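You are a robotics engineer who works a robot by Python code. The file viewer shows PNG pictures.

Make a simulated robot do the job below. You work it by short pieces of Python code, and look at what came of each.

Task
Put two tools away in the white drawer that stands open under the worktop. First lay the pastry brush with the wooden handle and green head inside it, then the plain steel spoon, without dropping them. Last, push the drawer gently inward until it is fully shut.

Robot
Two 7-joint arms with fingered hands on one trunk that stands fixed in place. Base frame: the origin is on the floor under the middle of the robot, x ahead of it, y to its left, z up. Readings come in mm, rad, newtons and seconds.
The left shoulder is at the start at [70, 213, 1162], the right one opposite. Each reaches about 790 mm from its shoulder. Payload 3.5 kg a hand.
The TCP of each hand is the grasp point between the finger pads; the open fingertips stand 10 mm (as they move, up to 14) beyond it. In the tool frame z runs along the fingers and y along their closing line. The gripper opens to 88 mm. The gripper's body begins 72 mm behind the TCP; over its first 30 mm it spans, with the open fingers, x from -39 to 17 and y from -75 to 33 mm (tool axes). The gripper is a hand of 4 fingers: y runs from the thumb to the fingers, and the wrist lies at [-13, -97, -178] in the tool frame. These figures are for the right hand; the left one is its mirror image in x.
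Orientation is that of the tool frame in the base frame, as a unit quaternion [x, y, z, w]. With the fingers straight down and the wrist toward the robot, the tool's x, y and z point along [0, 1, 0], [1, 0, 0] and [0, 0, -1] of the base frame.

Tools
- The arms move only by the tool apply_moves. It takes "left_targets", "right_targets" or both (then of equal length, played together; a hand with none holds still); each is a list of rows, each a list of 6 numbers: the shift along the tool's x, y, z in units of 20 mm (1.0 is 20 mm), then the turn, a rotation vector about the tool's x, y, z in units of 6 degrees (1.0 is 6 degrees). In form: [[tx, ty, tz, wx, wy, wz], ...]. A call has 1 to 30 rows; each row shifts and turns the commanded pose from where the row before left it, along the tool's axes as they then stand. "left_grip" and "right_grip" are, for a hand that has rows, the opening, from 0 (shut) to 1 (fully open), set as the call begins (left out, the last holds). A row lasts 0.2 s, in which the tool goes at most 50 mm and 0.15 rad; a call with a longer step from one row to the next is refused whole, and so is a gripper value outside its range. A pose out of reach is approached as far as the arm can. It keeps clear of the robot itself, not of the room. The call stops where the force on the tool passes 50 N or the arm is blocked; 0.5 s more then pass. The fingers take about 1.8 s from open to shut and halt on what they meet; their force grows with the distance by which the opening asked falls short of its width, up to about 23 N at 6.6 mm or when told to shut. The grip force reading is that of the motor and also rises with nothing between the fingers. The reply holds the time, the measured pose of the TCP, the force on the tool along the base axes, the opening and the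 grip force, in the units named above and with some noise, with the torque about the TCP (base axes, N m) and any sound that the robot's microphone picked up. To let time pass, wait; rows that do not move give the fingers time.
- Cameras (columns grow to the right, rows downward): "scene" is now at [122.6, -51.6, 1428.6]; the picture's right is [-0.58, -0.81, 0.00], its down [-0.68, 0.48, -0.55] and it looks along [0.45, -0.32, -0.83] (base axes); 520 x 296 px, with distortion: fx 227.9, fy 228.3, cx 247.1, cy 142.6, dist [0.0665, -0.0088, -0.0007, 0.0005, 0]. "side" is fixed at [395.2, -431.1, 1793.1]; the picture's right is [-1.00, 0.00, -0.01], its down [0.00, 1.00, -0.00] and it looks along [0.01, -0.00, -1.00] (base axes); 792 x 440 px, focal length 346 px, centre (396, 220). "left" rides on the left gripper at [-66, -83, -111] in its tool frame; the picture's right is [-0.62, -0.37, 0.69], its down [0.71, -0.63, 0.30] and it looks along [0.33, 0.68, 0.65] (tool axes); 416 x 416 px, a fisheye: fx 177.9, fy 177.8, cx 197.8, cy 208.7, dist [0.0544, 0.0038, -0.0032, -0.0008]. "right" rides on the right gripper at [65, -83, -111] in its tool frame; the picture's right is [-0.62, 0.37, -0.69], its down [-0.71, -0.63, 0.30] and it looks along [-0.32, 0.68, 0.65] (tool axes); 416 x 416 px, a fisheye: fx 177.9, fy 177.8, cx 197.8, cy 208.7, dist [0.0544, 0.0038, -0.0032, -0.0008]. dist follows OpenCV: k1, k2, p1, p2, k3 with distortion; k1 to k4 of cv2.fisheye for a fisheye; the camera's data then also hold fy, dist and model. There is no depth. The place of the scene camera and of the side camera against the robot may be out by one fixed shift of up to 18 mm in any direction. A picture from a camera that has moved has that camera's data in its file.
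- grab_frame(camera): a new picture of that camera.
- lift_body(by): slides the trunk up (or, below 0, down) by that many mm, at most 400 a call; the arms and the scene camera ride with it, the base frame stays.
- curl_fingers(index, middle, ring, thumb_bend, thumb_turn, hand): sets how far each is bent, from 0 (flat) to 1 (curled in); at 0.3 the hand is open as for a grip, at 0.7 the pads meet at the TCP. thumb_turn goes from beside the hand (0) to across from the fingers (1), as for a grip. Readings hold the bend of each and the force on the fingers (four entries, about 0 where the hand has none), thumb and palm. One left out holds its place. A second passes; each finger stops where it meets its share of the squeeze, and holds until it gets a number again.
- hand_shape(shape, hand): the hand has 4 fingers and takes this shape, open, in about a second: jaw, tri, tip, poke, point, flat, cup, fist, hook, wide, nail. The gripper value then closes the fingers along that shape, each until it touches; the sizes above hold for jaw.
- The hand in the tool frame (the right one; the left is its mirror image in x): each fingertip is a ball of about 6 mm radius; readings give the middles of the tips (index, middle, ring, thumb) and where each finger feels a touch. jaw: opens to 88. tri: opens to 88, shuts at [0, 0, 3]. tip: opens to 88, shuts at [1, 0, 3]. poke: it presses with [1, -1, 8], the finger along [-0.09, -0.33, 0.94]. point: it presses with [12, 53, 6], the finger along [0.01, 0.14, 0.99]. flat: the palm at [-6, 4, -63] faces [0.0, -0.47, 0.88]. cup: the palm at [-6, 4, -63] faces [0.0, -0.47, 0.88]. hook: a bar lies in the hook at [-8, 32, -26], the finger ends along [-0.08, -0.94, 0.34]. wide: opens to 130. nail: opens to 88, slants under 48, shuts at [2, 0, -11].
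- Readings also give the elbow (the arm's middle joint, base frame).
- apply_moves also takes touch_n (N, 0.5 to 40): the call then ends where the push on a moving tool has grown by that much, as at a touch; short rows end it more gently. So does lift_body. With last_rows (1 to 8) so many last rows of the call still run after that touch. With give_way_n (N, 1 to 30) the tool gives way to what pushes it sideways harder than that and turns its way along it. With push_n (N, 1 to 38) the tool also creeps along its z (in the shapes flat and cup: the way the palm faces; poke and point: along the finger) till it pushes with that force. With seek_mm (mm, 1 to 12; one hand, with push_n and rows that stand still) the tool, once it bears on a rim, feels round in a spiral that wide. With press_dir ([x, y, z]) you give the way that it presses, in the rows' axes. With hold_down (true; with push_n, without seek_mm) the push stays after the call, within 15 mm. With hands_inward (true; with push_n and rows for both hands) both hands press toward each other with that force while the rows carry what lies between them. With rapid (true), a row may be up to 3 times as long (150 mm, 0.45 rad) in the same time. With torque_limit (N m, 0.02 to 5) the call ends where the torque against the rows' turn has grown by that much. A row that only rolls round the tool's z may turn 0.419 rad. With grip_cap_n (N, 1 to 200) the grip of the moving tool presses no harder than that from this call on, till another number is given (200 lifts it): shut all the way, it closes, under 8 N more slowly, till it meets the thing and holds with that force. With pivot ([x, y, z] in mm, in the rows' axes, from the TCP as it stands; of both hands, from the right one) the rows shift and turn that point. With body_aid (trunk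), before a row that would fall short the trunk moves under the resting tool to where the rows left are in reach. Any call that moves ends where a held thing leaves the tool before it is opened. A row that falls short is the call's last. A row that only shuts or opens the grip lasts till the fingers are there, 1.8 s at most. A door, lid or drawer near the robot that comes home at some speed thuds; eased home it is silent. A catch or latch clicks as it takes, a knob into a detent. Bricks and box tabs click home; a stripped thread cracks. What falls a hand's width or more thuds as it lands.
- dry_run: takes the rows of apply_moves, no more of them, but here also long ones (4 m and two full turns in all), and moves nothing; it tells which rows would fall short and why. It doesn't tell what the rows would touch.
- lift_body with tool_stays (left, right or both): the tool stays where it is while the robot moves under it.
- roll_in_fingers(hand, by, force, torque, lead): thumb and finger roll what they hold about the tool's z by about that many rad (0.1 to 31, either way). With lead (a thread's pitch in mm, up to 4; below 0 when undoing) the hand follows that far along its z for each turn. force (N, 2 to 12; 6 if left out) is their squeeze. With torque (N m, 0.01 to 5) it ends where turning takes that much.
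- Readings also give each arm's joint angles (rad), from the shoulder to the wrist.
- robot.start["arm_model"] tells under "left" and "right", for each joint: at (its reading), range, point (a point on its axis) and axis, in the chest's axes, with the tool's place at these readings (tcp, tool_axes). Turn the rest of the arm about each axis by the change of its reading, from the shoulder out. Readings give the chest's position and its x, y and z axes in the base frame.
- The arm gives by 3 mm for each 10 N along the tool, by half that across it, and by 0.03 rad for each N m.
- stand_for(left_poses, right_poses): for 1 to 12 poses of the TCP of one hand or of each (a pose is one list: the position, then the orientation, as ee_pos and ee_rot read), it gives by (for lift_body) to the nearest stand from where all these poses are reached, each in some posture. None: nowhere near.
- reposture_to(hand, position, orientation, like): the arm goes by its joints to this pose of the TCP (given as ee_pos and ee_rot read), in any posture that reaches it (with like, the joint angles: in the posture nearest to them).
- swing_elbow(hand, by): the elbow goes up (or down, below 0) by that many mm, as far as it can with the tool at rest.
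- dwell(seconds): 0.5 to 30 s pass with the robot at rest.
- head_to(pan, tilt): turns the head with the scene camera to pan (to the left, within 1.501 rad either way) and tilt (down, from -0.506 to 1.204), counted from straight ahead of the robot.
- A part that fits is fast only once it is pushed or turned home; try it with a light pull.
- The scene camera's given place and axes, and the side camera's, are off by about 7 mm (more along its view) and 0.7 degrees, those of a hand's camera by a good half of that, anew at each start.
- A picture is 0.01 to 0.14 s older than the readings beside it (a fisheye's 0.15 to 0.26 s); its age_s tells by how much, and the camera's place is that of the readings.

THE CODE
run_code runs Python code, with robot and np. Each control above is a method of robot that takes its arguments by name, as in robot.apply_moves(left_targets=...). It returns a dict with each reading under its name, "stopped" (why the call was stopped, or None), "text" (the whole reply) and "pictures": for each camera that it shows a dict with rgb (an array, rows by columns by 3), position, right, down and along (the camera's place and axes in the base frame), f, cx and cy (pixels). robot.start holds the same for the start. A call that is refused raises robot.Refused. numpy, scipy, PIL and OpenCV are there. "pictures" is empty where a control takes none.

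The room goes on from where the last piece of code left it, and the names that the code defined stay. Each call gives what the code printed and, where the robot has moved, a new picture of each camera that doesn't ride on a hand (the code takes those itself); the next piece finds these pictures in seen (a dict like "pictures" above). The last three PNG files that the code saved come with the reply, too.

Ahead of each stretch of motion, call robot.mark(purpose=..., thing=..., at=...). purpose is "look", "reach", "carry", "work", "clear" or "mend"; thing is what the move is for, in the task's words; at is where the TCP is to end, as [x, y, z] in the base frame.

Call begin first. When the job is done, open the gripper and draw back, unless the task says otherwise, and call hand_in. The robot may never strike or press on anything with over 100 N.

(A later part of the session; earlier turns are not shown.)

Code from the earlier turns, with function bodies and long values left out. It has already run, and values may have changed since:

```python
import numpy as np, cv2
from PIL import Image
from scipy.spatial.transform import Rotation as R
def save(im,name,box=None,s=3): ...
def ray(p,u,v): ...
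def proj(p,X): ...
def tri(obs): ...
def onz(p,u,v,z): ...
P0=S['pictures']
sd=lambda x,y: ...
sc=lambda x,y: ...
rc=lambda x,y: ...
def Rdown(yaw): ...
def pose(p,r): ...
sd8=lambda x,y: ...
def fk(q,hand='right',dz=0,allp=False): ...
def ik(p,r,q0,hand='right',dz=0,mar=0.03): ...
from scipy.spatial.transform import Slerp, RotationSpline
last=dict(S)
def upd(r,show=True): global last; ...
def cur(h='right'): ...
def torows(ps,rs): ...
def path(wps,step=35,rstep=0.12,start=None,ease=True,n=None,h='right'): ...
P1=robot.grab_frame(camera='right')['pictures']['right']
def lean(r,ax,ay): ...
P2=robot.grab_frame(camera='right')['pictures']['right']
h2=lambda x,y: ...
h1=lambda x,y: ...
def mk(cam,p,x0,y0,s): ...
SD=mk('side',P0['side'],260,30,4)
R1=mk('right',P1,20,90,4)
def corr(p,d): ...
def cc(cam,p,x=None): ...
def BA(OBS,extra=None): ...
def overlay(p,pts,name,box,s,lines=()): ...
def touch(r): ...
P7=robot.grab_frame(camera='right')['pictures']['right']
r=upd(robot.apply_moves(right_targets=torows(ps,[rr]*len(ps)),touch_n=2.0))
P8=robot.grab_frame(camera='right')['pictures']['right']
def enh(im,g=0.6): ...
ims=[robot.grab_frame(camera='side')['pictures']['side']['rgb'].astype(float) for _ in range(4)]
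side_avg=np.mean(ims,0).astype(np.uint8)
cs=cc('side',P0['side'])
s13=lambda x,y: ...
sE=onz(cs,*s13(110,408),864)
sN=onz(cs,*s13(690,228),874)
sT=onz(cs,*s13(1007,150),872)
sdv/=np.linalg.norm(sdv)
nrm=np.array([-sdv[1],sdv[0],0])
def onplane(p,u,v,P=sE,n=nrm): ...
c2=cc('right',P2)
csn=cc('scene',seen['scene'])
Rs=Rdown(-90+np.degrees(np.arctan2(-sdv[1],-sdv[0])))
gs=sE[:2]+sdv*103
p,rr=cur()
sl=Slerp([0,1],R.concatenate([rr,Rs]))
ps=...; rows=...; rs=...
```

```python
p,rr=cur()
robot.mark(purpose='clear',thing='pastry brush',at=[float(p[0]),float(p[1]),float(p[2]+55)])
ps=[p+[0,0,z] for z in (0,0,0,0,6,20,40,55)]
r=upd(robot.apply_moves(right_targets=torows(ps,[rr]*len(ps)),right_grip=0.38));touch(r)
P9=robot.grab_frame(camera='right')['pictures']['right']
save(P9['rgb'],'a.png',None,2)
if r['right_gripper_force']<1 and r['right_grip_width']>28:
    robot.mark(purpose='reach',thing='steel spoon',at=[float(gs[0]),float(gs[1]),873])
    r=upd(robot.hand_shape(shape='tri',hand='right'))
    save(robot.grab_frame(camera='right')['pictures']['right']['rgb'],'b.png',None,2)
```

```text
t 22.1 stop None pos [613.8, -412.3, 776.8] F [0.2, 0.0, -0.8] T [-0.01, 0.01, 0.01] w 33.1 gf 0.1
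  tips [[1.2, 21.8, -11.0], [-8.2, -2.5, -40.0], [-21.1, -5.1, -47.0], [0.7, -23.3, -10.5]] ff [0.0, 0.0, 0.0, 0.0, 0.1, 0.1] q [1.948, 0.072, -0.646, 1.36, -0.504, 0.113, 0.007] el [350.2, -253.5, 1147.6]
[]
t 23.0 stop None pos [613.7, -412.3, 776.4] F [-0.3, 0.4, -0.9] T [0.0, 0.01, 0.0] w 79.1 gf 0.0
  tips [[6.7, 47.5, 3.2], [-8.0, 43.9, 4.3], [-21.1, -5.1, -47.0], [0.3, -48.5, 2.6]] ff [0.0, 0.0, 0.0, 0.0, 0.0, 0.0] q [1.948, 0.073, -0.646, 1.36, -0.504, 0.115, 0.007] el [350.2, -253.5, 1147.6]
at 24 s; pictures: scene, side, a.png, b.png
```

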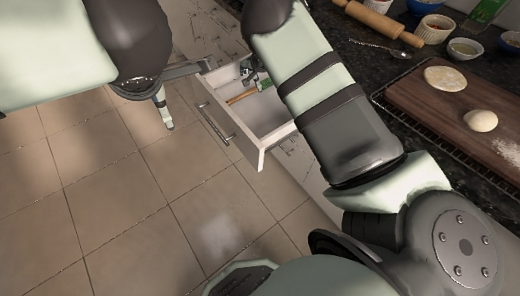

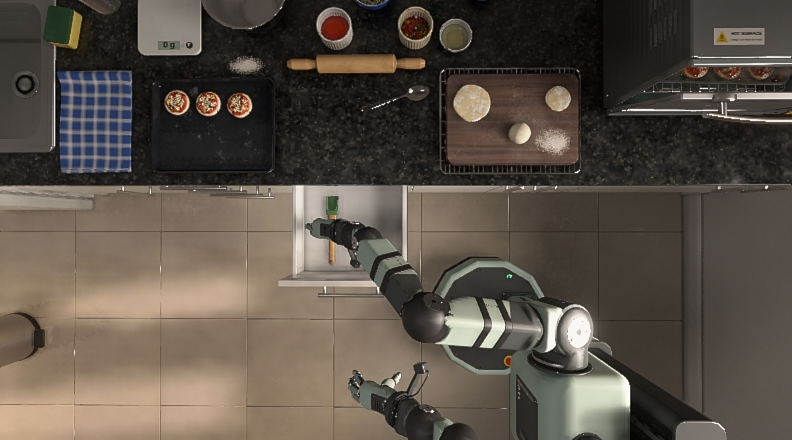

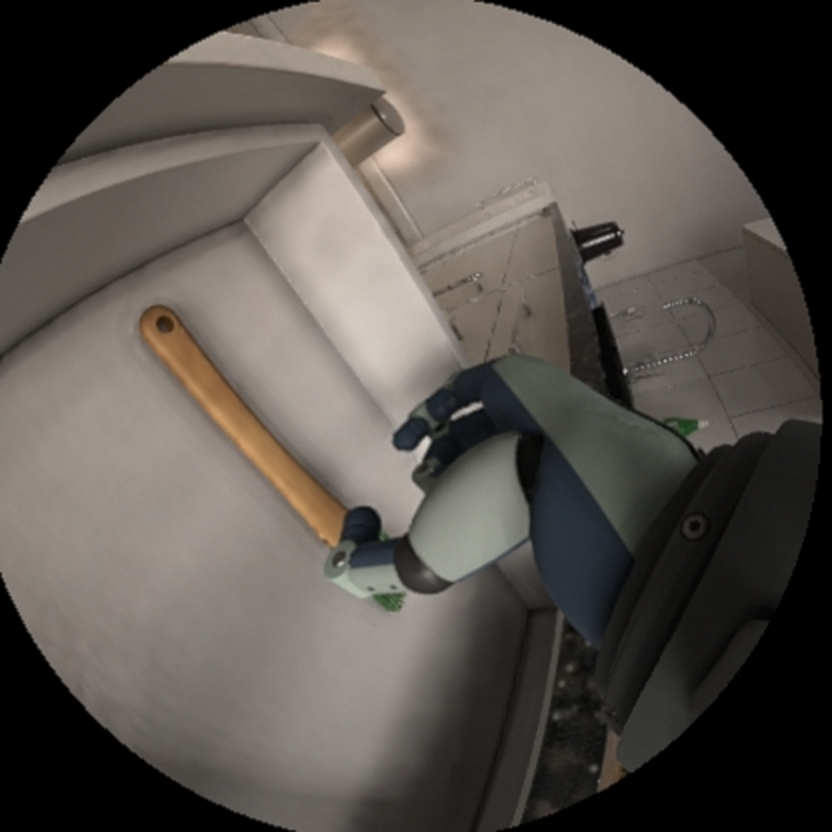

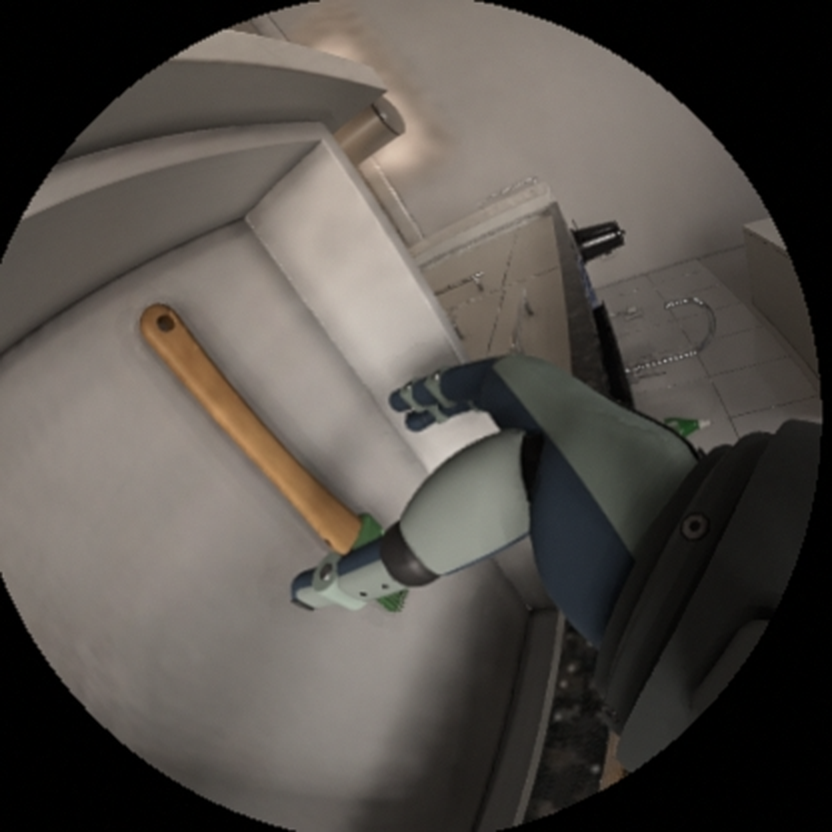

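```python
Rs=lean(Rdown(-75),0,-6)
gs=sE[:2]+sdv*105
p,rr=cur()
sl=Slerp([0,1],R.concatenate([rr,Rs]))
robot.mark(purpose='reach',thing='steel spoon',at=[float(gs[0]),float(gs[1]),873])
rows,ps,rs=path([([600,-425,870],sl(0.08)),([525,-560,930],sl(0.55)),([gs[0]+8,gs[1]+22,925],sl(0.96)),([gs[0],gs[1],898],Rs)],step=38)
print(gs,len(rows),robot.dry_run(right_targets=rows)['text'])
r=upd(robot.apply_moves(right_targets=rows,right_grip=0.3));touch(r)
P10=robot.grab_frame(camera='right')['pictures']['right'];L10=last
c10=cc('right',P10);c10['rgb']=enh(P10['rgb'],0.7)
p,rr=cur();T=p+rr.apply(np.array(last['right_fingertips']));print(T.round(1))
prof=[(1,865),(14,863.5),(35,864.2),(58,868.2),(79,872),(97,875.2),(116,877.8),(129,878.6)]
SP=np.array([[*(sE[:2]+sdv*s),z] for s,z in prof])
overlay(c10,np.r_[SP,T[[0,1,3]]],'a.png',np.array([70,110,290,330]),4.5)
save(P10['rgb'],'b.png',None,2)
```

```text
[ 410.76445718 -757.02619865] 16 every row is in reach
right fingertips at the last pose, as now bent (base frame): [[431.0, -803.0, 897.0], [417.0, -807.0, 897.0], [394.0, -755.0, 948.0], [398.0, -709.0, 898.0]]
t 28.9 stop None pos [411.3, -757.3, 899.0] F [1.6, 0.2, -0.5] T [-0.02, -0.01, 0.02] w 26.8 gf 0.0
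  tips [[7.6, 19.1, 3.3], [-6.0, 18.5, 3.0], [-20.7, -5.9, -46.3], [0.0, -19.5, 2.9]] ff [0.0, 0.0, 0.0, 0.1, 0.1, 0.1] q [2.152, 0.642, -0.922, 0.949, -0.162, -0.546, 0.553] el [266.3, -409.9, 1166.7]
[]
[[ 423.3 -773.8  894.9]
 [ 410.1 -776.8  896.6]
 [ 394.5 -755.7  947.2]
 [ 405.9 -738.6  896.1]]
at 29 s; pictures: scene, side, a.png, b.png
```

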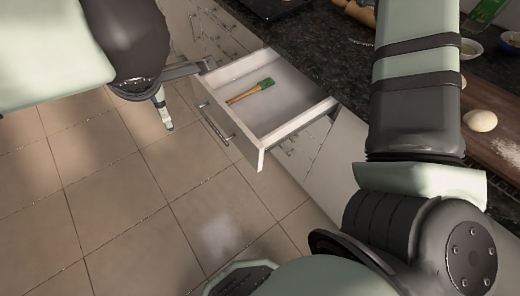

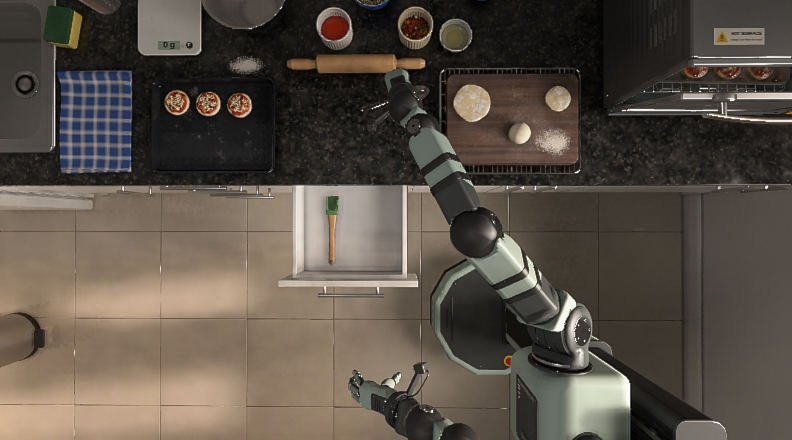

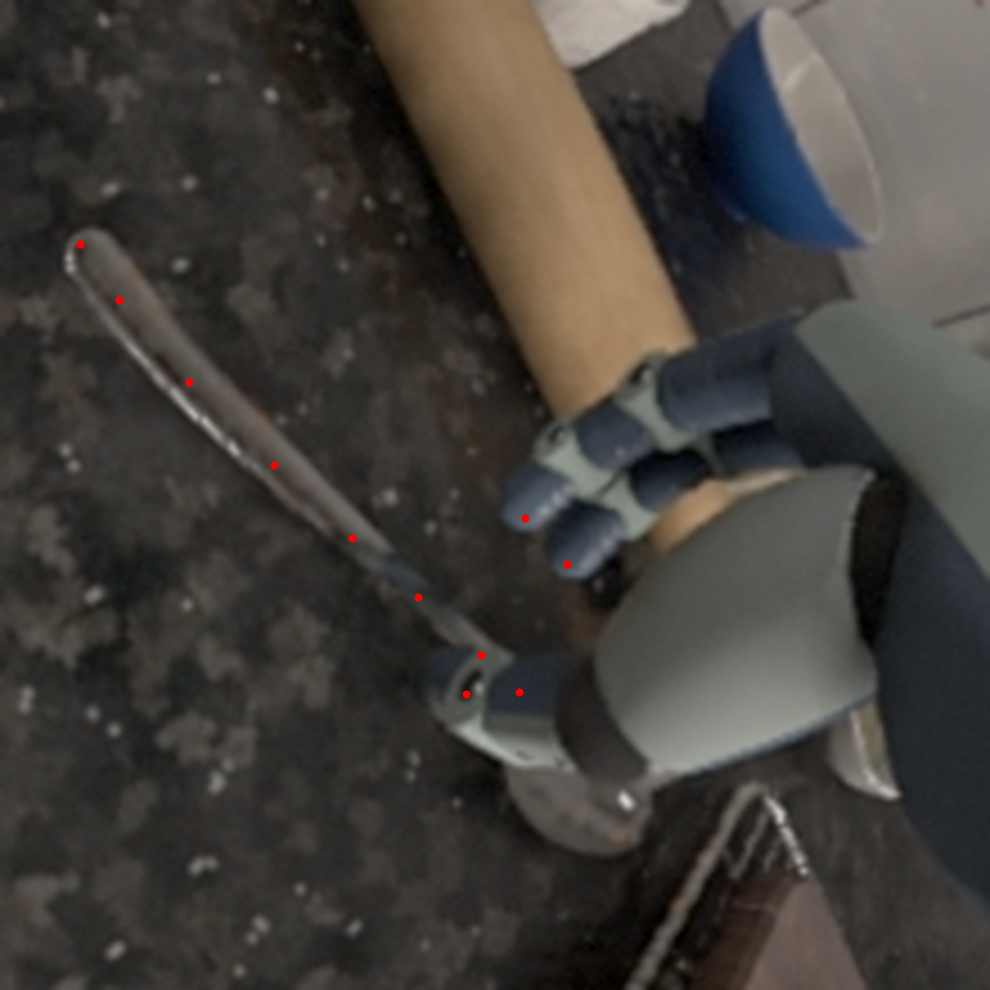

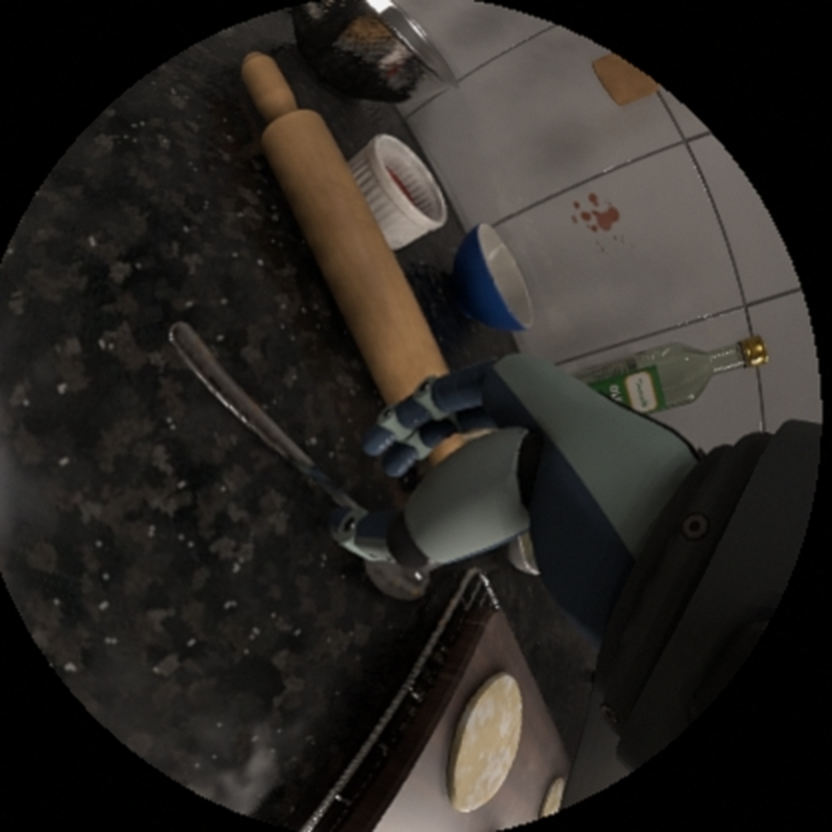

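```python
rows,ps,rs=path([([gs[0],gs[1],874.5],Rs)],step=10)
r=upd(robot.apply_moves(right_targets=rows));touch(r)
P11=robot.grab_frame(camera='right')['pictures']['right'];L11=last
c11=cc('right',P11);c11['rgb']=enh(P11['rgb'],0.7)
p,rr=cur();T=p+rr.apply(np.array(last['right_fingertips']));print(T.round(1))
overlay(c11,np.r_[SP,T[[0,1,3]]],'a.png',np.array([70,110,290,330]),4.5)
```

```text
t 30.3 stop None pos [410.8, -757.2, 874.4] F [-0.2, 0.8, 0.3] T [0.02, -0.03, -0.01] w 26.8 gf 0.1
  tips [[7.6, 19.1, 3.3], [-6.0, 18.5, 3.0], [-20.7, -5.9, -46.3], [0.0, -19.5, 2.9]] ff [0.0, 0.1, 0.1, 0.1, 0.1, 0.0] q [2.103, 0.656, -0.888, 0.96, -0.15, -0.497, 0.564] el [267.4, -412.4, 1158.5]
[]
[[ 422.8 -773.7  870.4]
 [ 409.6 -776.7  872.1]
 [ 394.  -755.5  922.6]
 [ 405.4 -738.5  871.5]]
at 30 s; pictures: scene, side, a.png
```

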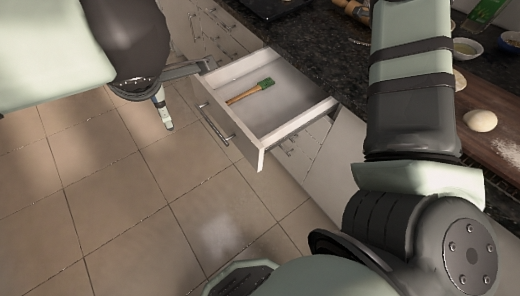

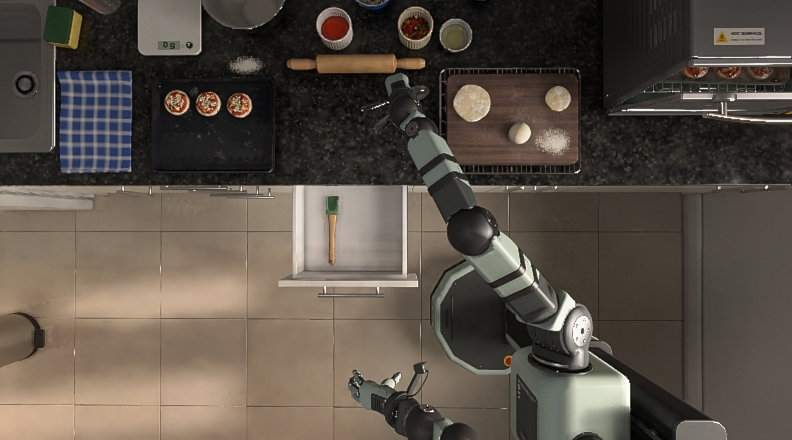

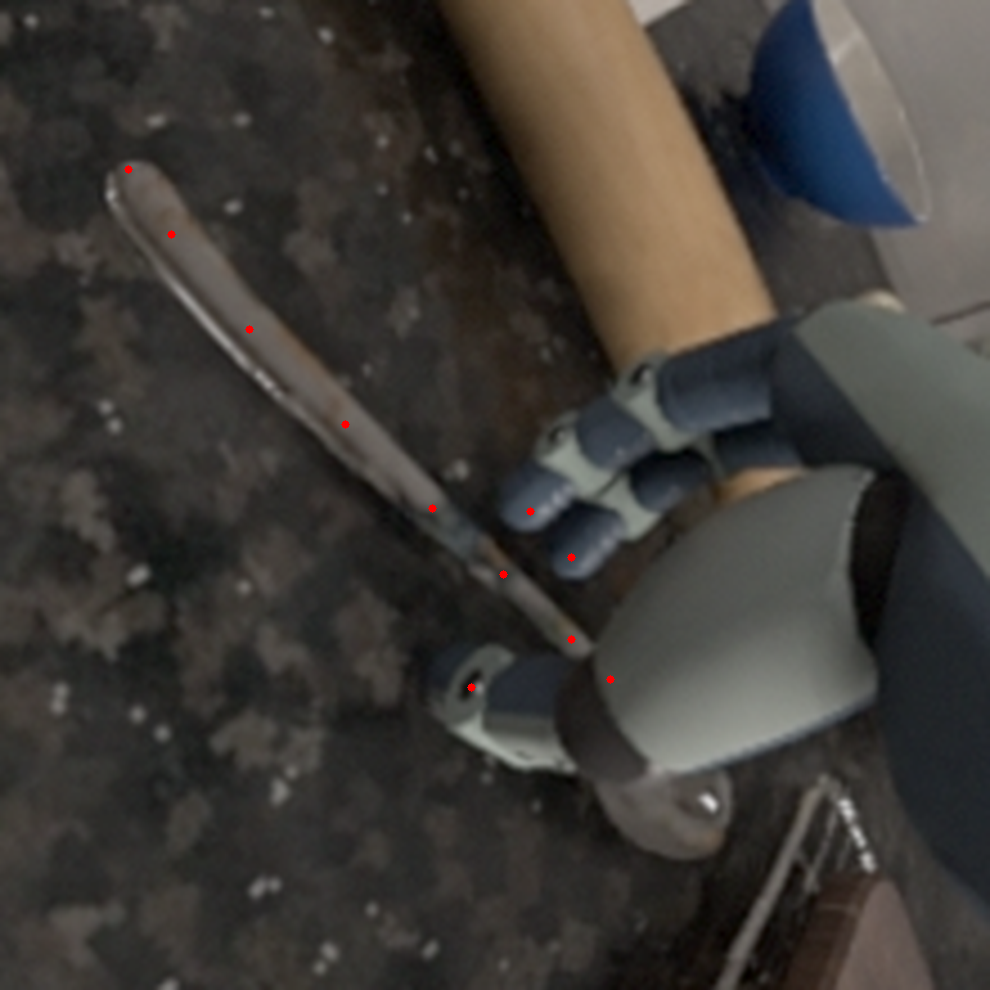

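```python
r=upd(robot.apply_moves(right_targets=[[0]*6],right_grip=0,grip_cap_n=12));touch(r)
P12=robot.grab_frame(camera='right')['pictures']['right'];L12=last
c12=cc('right',P12);c12['rgb']=enh(P12['rgb'],0.7)
p,rr=cur();T=p+rr.apply(np.array(last['right_fingertips']));print(T.round(1))
overlay(c12,np.r_[SP,T[[0,1,3]]],'a.png',np.array([70,110,290,330]),4.5)
```

```text
t 32.0 stop None pos [410.7, -757.3, 874.3] F [-0.1, -0.7, 0.0] T [0.01, -0.01, 0.01] w 0.9 gf 12.0
  tips [[8.8, 0.7, 3.1], [-8.2, 3.3, 1.1], [-21.1, -5.7, -49.4], [0.3, -0.8, -0.3]] ff [0.3, 0.0, 0.0, 0.0, 0.1, 0.1] q [2.103, 0.656, -0.888, 0.96, -0.152, -0.497, 0.564] el [267.4, -412.4, 1158.5]
['right_touch: [[8.2, 3.8, -9.4], -, -, -]']
[[ 419.  -755.8  870.3]
 [ 403.6 -762.7  874.1]
 [ 393.8 -755.8  925.6]
 [ 410.8 -756.4  874.6]]
at 32 s; pictures: scene, side, a.png
```

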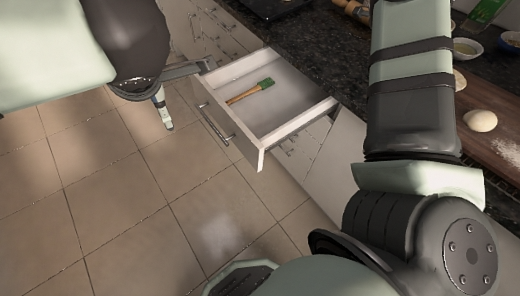

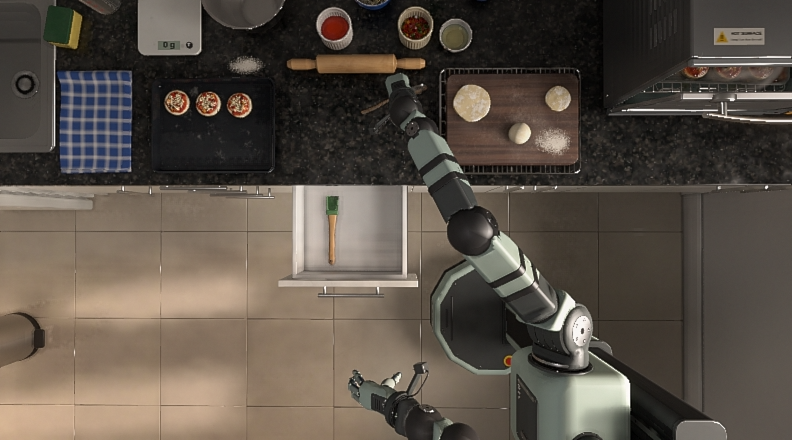

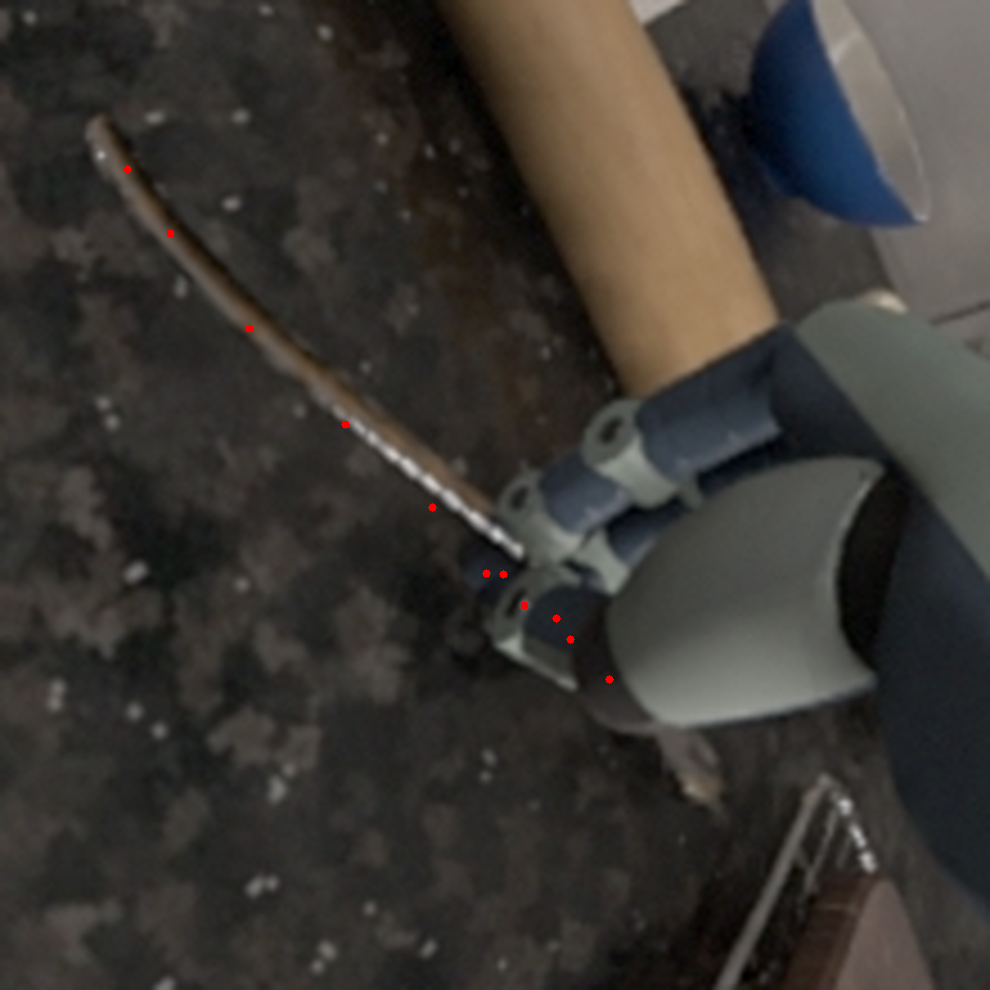

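```python
P13=robot.grab_frame(camera='right')['pictures']['right']
save(enh(P13['rgb'],0.6),'a.png',(140,180,260,310),8)
save(enh(seen['side']['rgb'],0.6),'b.png',(345,65,445,135),10)
save(enh(P13['rgb'],0.7),'c.png',(70,110,290,330),4.5)
print(last['text'])
```

```text
clock: 32.0
left_ee_pos: [457.9, -79.8, 1000.8]
left_ee_rot: [0.707, 0.707, -0.001, -0.001]
left_ft_force: [0.8, 0.0, -0.3]
left_mean force: [-0.03, 0.01, -0.19]
left_ft_torque: [0.0, -0.03, 0.02]
left_grip_width: 87.4
left_gripper_force: 0.1
left_shape: jaw
left_bend: [0.3, 0.3, 0.3, 0.3, 0.97]
left_finger forces: [0.1, 0.0, 0.0, 0.0, 0.1, 0.0]
left_fingertips: [[-5.5, 49.2, 2.5], [8.8, 49.8, 3.4], [23.4, 50.1, -0.1], [0.6, -48.8, 1.6]]
left_joint angles: [2.454, -0.119, 1.265, 1.656, 1.218, -0.204, 0.204]
left_elbow: [260.9, 153.8, 1281.2]
right_ee_pos: [410.7, -757.3, 874.3]
right_ee_rot: [0.99, 0.132, -0.051, 0.008]
right_ft_force: [-0.1, -0.7, 0.0]
right_mean force: [-0.03, -0.05, -0.03]
right_ft_torque: [0.01, -0.01, 0.01]
right_grip_width: 0.9
right_gripper_force: 12.0
right_shape: tri
right_bend: [0.71, 0.72, 0.98, 0.72, 1.0]
right_finger forces: [0.3, 0.0, 0.0, 0.0, 0.1, 0.1]
right_fingertips: [[8.8, 0.7, 3.1], [-8.2, 3.3, 1.1], [-21.1, -5.7, -49.4], [0.3, -0.8, -0.3]]
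right_touch: [[8.2, 3.8, -9.4], -, -, -]
right_joint angles: [2.103, 0.656, -0.888, 0.96, -0.152, -0.497, 0.564]
right_elbow: [267.4, -412.4, 1158.5]
right joints allow a turn about the tool's z of: [0.698, -0.873]
trunk travel left (down, up): [-626.0, 214.0]
chest position: [3.3, -3.1, 1063.4]
chest axes: [[1.0, 0.0, -0.0029], [0.0, 1.0, 0.0026], [0.0029, -0.0026, 1.0]]
head pan, tilt: [-0.618, 0.986]
at 32 s; pictures: a.png, b.png, c.png
```

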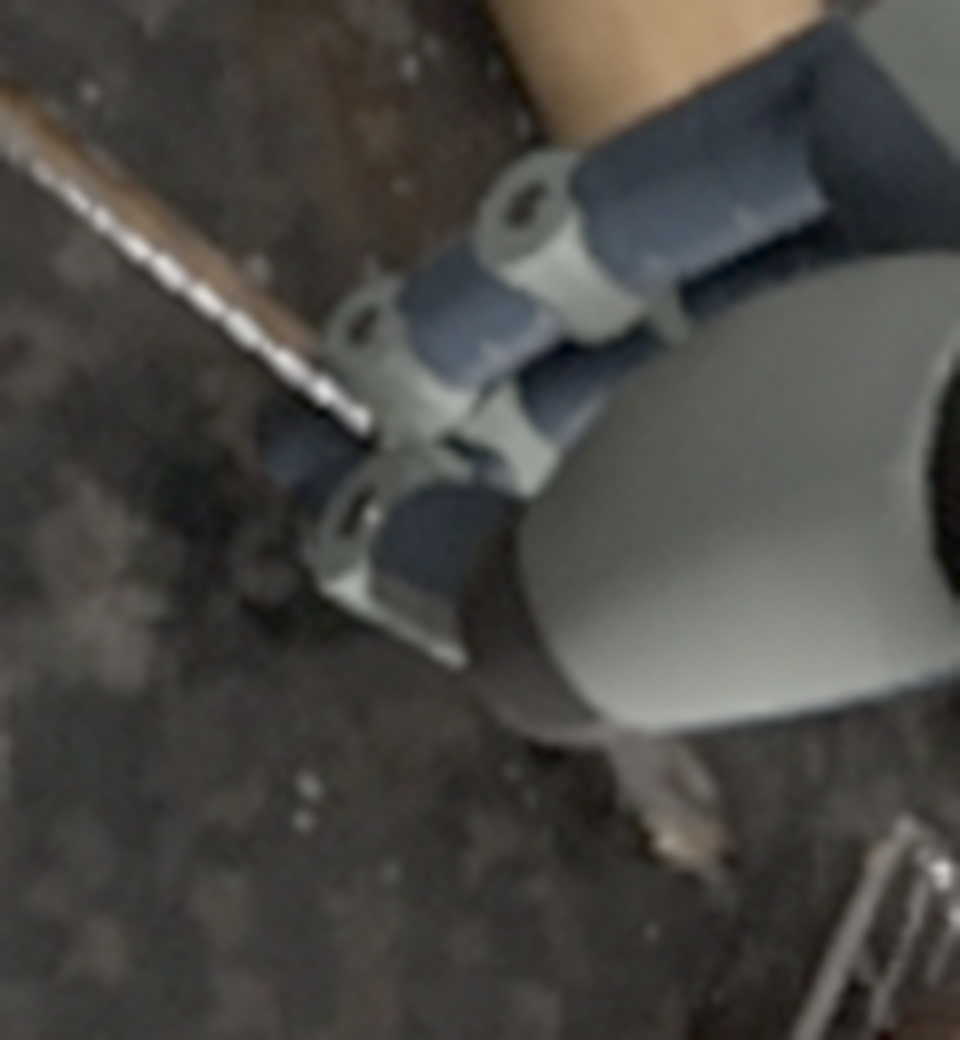

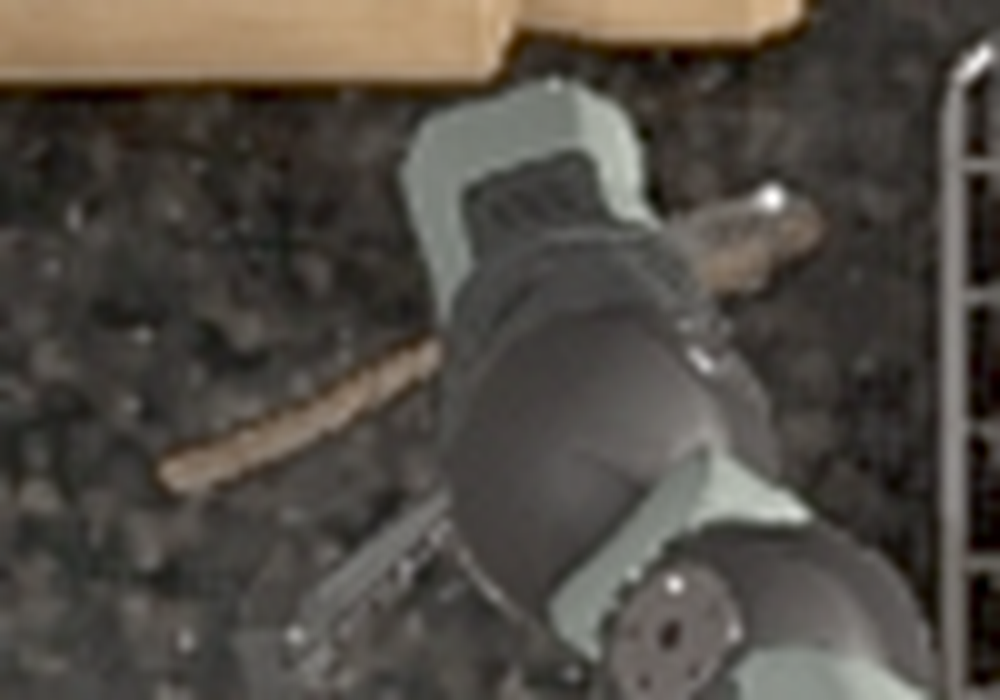

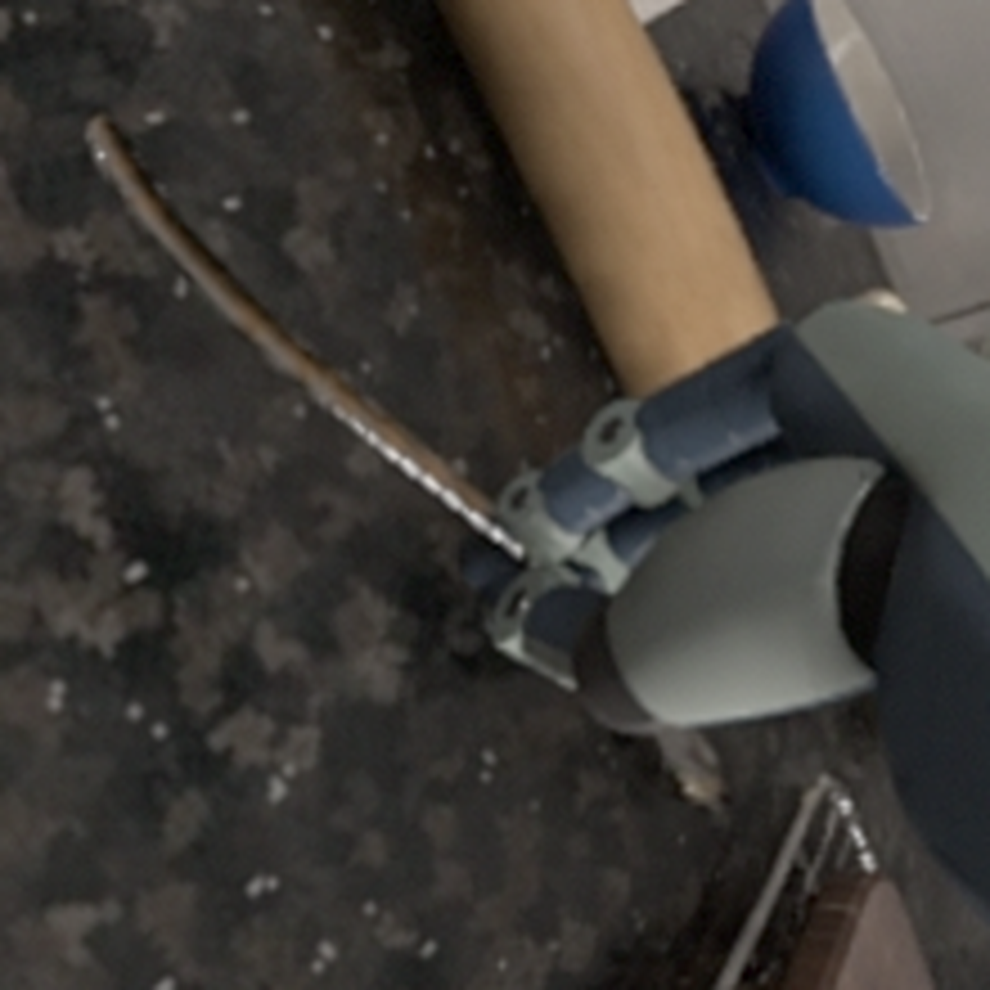

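```python
robot.mark(purpose='mend',thing='steel spoon',at=[410.7,-757.3,872.5])
p,rr=cur()
r=upd(robot.apply_moves(right_targets=torows([p,p+[0,0,-1],p+[0,0,-2]],[rr]*3),right_grip=0.12));touch(r)
r=upd(robot.apply_moves(right_targets=[[0]*6]*2,right_grip=0.3));touch(r)
P14=robot.grab_frame(camera='right')['pictures']['right'];L14=last
c14=cc('right',P14);c14['rgb']=enh(P14['rgb'],0.7)
p,rr=cur();T=p+rr.apply(np.array(last['right_fingertips']));print(T.round(1))
overlay(c14,np.r_[SP,T[[0,1,3]]],'a.png',np.array([70,110,290,330]),4.5)
```

```text
t 33.0 stop None pos [411.2, -756.1, 872.0] F [0.1, 0.2, -0.1] T [-0.01, -0.05, 0.01] w 10.6 gf 0.1
  tips [[8.5, 9.6, 3.5], [-8.2, 9.3, 2.4], [-21.1, -6.1, -48.0], [0.2, -7.9, 0.7]] ff [0.0, 0.0, 0.0, 0.0, 0.0, 0.1] q [2.1, 0.654, -0.887, 0.963, -0.15, -0.494, 0.565] el [269.6, -408.9, 1159.2]
[]
t 34.1 stop None pos [411.1, -756.1, 872.0] F [-0.4, 0.5, -0.2] T [0.0, -0.03, 0.02] w 26.3 gf 0.1
  tips [[7.8, 19.2, 2.7], [-7.9, 19.3, 2.9], [-20.4, -5.9, -47.0], [-1.5, -20.8, 2.1]] ff [0.1, 0.1, 0.0, 0.1, 0.1, 0.0] q [2.1, 0.654, -0.887, 0.963, -0.15, -0.494, 0.565] el [269.6, -408.9, 1159.2]
[]
[[ 423.4 -772.7  868.6]
 [ 408.3 -776.9  870. ]
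 [ 394.6 -754.3  920.8]
 [ 404.  -736.5  870. ]]
at 34 s; pictures: scene, side, a.png
```

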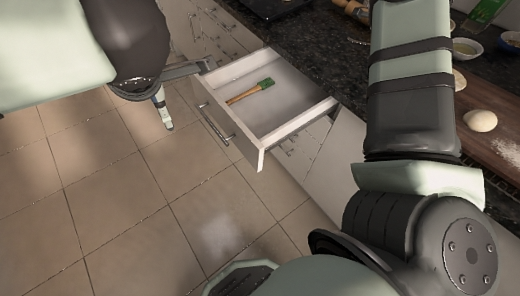

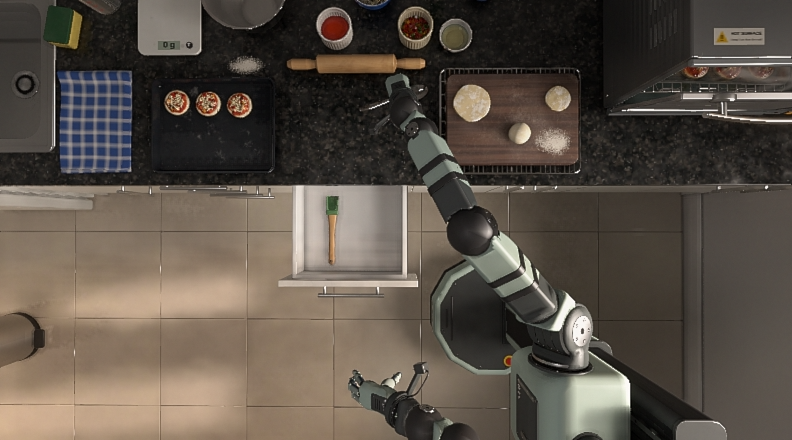

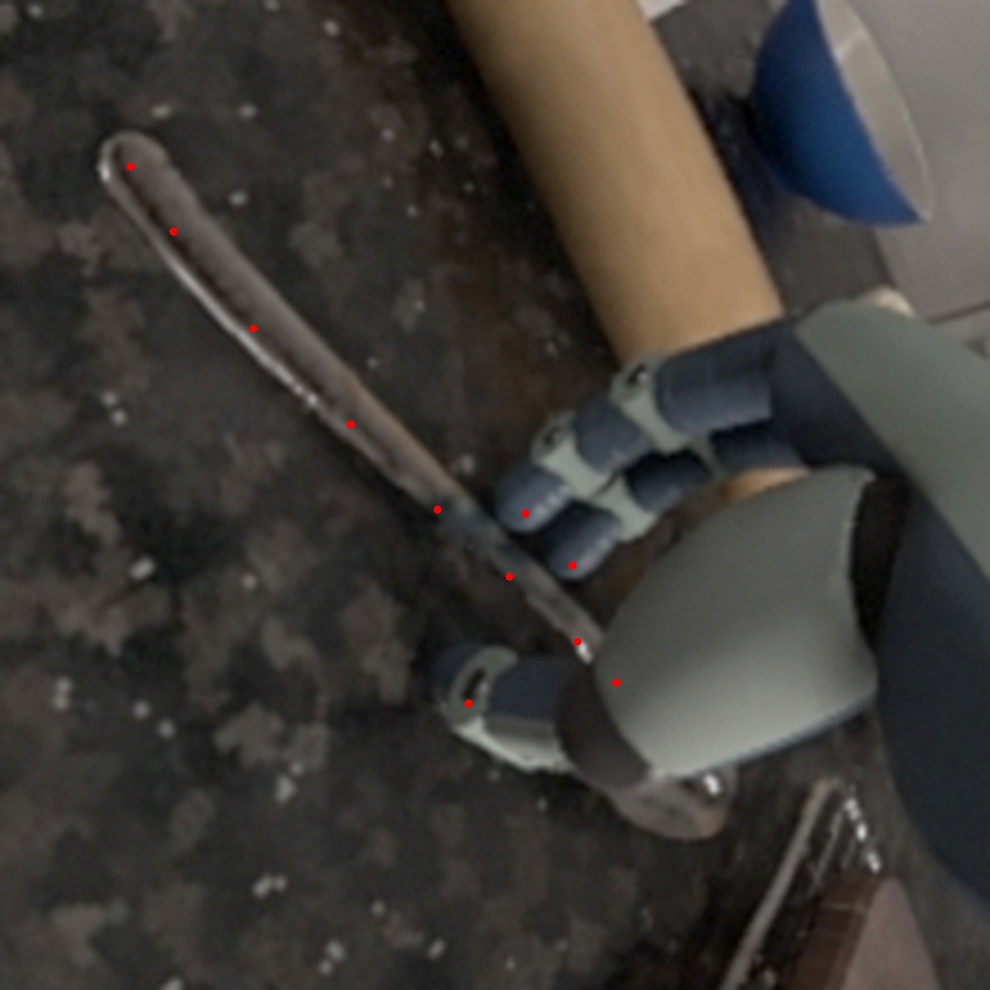

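```python
pf=np.array(prof+[(160,876),(192,876)],float)
def rect(p,ds=0,sc=6,dz=0):
    s=np.arange(-15,135,1/sc);l=np.arange(-25,25,1/sc)
    SS,LL=np.meshgrid(s,l)
    X=np.stack([sE[0]+sdv[0]*SS+nrm[0]*LL,sE[1]+sdv[1]*SS+nrm[1]*LL,np.interp(SS-ds,pf[:,0],pf[:,1])+dz],-1)
    U=proj(p,X.reshape(-1,3)).reshape(*SS.shape,2).astype(np.float32)
    im=cv2.remap(enh(p['rgb'],0.6),U[...,0],U[...,1],cv2.INTER_CUBIC)
    for k in range(0,131,10): cv2.line(im,((k+15)*sc,0),((k+15)*sc,12),(255,255,0),1);cv2.putText(im,str(k),((k+15)*sc-10,26),0,.4,(255,255,0))
    for k in range(0,131,10): cv2.circle(im,((k+15)*sc,25*sc),2,(255,0,0),-1)
    return im
print(nrm)
ims=[robot.grab_frame(camera='side')['pictures']['side']['rgb'].astype(float) for _ in range(3)]
sn=dict(cs);sn['rgb']=np.mean(ims,0).astype(np.uint8)
so=dict(cs);so['rgb']=side_avg
P14=robot.grab_frame(camera='right')['pictures']['right']
Image.fromarray(np.vstack([rect(cc('right',P11)),rect(cc('right',P10)),rect(so)])).save('a.png')
Image.fromarray(np.vstack([rect(cc('right',P14),-5),rect(sn,-5)])).save('b.png')
```

```text
[ 0.25834475 -0.96605279  0.        ]
at 34 s; pictures: a.png, b.png
```

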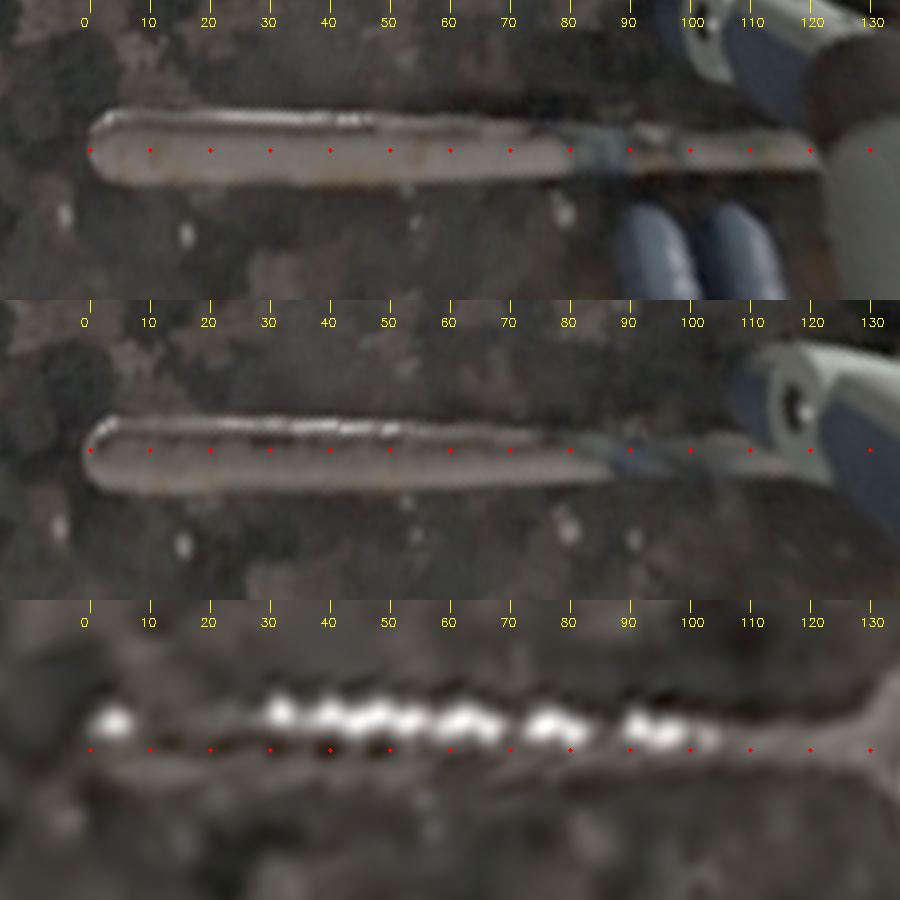

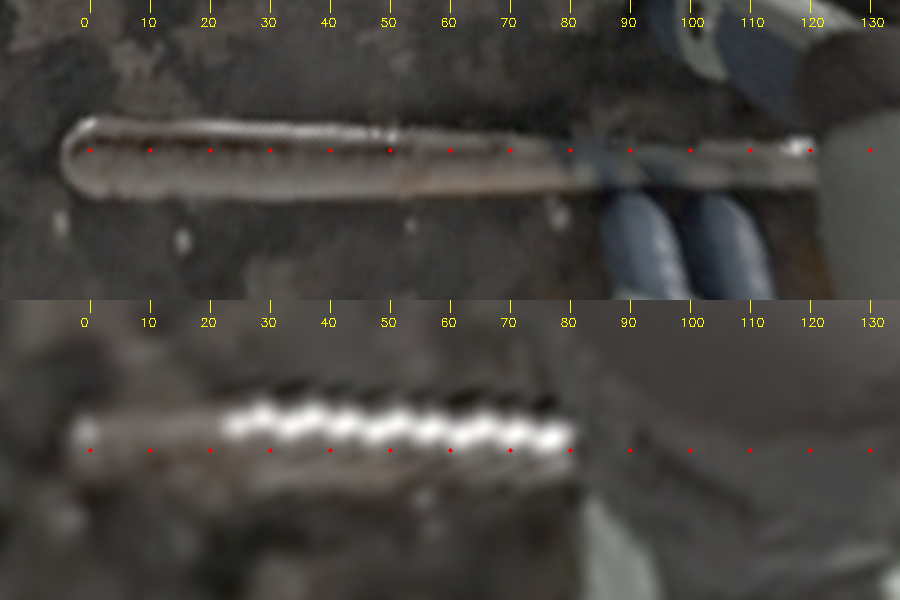

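```python
Rs2=lean(Rdown(-75.4),-4,-10)
g2=sE[:2]+sdv*60.5+nrm[:2]*1.8
robot.mark(purpose='mend',thing='steel spoon',at=[float(g2[0]),float(g2[1]),871.0])
rows,ps,rs=path([([g2[0],g2[1],871.2],Rs2)],step=14)
print(len(rows),robot.dry_run(right_targets=rows)['text'])
r=upd(robot.apply_moves(right_targets=rows,right_grip=0.24));touch(r)
P15=robot.grab_frame(camera='right')['pictures']['right'];L15=last
c15=cc('right',P15);c15['rgb']=enh(P15['rgb'],0.7)
p,rr=cur();T=p+rr.apply(np.array(last['right_fingertips']));print(T.round(1))
print('s,l',((T-sE)[:,:2]@sdv).round(1),((T-sE)@nrm).round(1))
SP2=SP+np.r_[sdv*-4.5,0]+nrm*1.8
overlay(c15,np.r_[SP2,T[[0,1,3]]],'a.png',np.array([120,160,270,310]),6.5)
Image.fromarray(rect(cc('right',P15),-5)).save('b.png')
```

```text
6 every row is in reach
right fingertips at the last pose, as now bent (base frame): [[466.0, -765.0, 869.0], [452.0, -768.0, 872.0], [439.0, -742.0, 921.0], [448.0, -729.0, 869.0]]
t 36.2 stop None pos [454.7, -748.6, 871.9] F [0.1, 1.0, 1.1] T [0.03, 0.01, 0.02] w 21.2 gf 0.1
  tips [[8.2, 15.7, 2.8], [-7.1, 17.3, 3.6], [-20.4, -6.0, -46.3], [0.4, -16.6, 2.8]] ff [0.1, 0.0, 0.0, 0.0, 1.5, 0.0] q [1.951, 0.597, -0.824, 0.813, -0.061, -0.579, 0.63] el [293.1, -396.0, 1135.0]
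['right_touch: [-, -, -, [2.3, -20.4, 11.1]]']
[[ 466.2 -762.   868.8]
 [ 451.8 -767.4  870.7]
 [ 440.6 -742.8  920.5]
 [ 450.4 -732.8  868. ]]
s,l [52.8 68.  72.5 60.5] [ 19.2  20.6  -6.  -13.2]
at 36 s; pictures: scene, side, a.png, b.png
```

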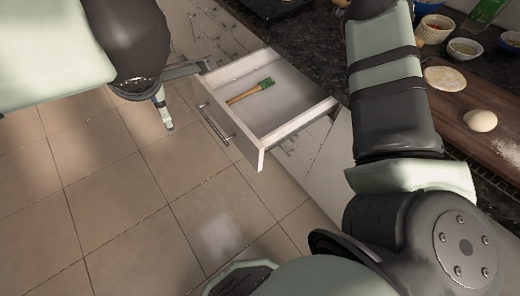

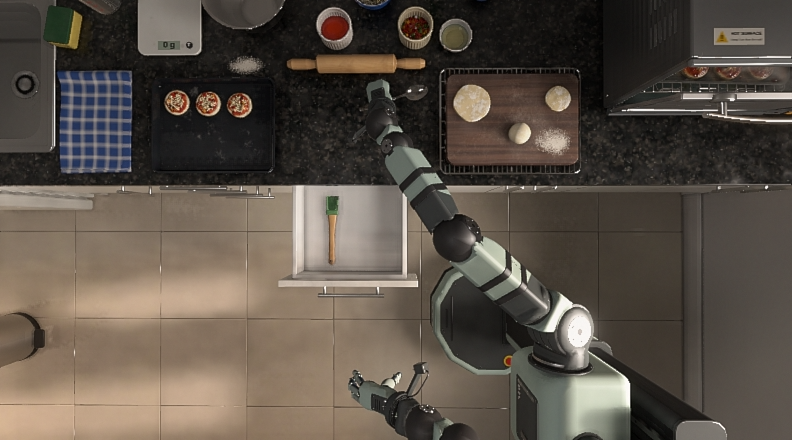

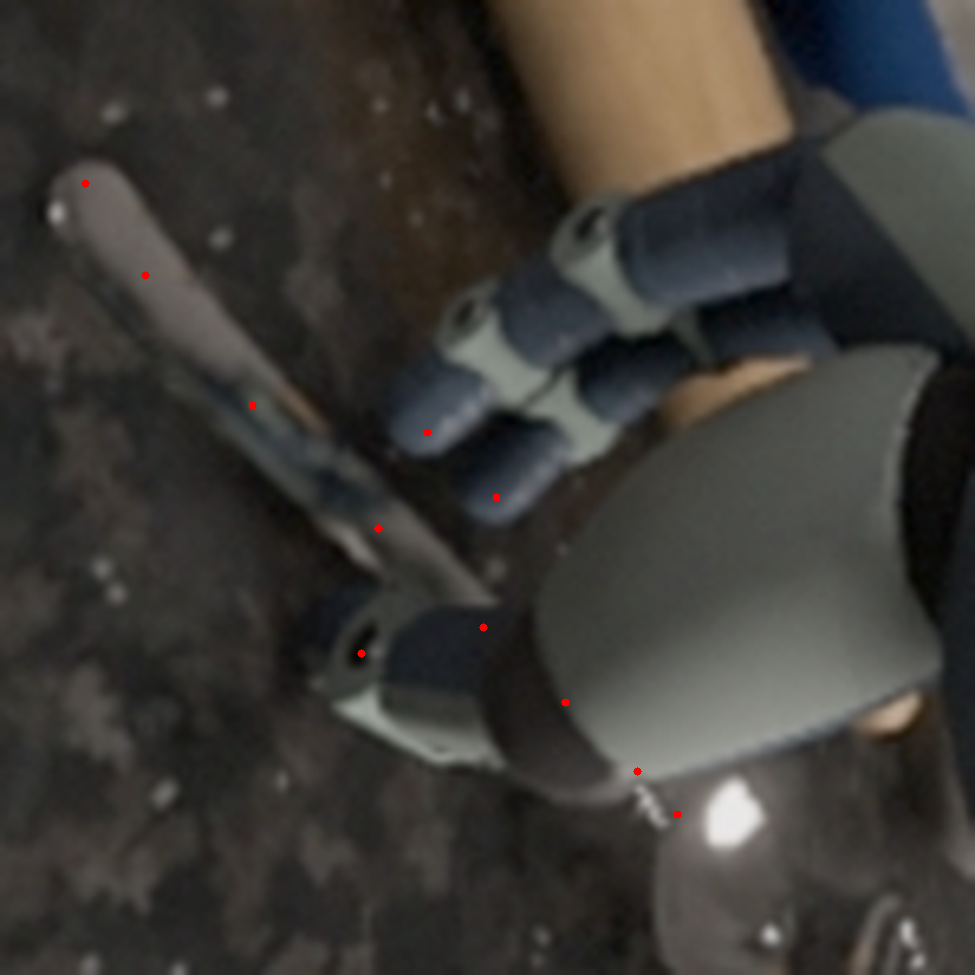

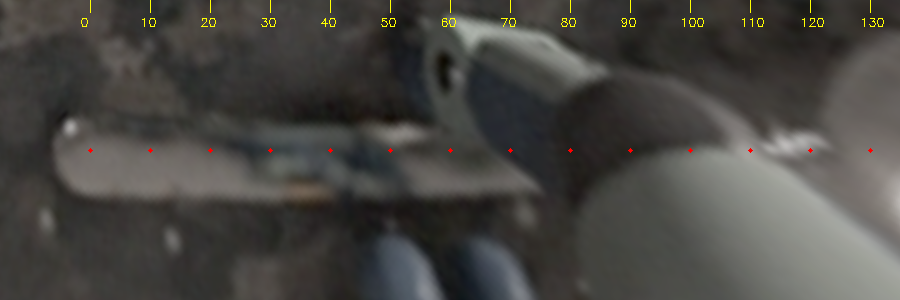

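```python
p,rr=cur()
rows=torows([p,p+[0,0,-0.4]-nrm*0.3,p+[0,0,-0.8]-nrm*0.6],[rr]*3)+[[0]*6]*5
r=upd(robot.apply_moves(right_targets=rows,right_grip=0,grip_cap_n=7));touch(r)
P16=robot.grab_frame(camera='right')['pictures']['right'];L16=last
c16=cc('right',P16);c16['rgb']=enh(P16['rgb'],0.7)
p,rr=cur();T=p+rr.apply(np.array(last['right_fingertips']));print(T.round(1))
print('s,l',((T-sE)[:,:2]@sdv).round(1),((T-sE)@nrm).round(1))
overlay(c16,np.r_[SP2,T[[0,1,3]]],'a.png',np.array([120,160,290,340]),5.5)
```

```text
t 38.6 stop None pos [452.7, -747.1, 871.8] F [-0.5, 0.7, 1.5] T [-0.03, 0.0, -0.03] w 4.3 gf 6.8
  tips [[8.5, 8.0, 4.2], [-7.6, 9.3, 2.2], [-21.1, -6.0, -54.1], [-0.9, -9.1, 3.1]] ff [4.2, 3.5, 0.0, 0.0, 8.0, 0.0] q [1.955, 0.593, -0.827, 0.826, -0.059, -0.571, 0.63] el [292.1, -397.0, 1132.7]
['right_touch: [[7.8, 5.0, 3.2], [-6.8, 5.4, 4.0], -, [-0.3, -4.3, 3.1]]']
[[ 462.2 -753.2  866.8]
 [ 447.5 -758.1  871.6]
 [ 439.1 -740.5  928.2]
 [ 449.1 -738.9  868.3]]
s,l [54.3 69.8 73.4 63.3] [ 9.6 10.6 -8.7 -7.6]
at 39 s; pictures: scene, side, a.png
```

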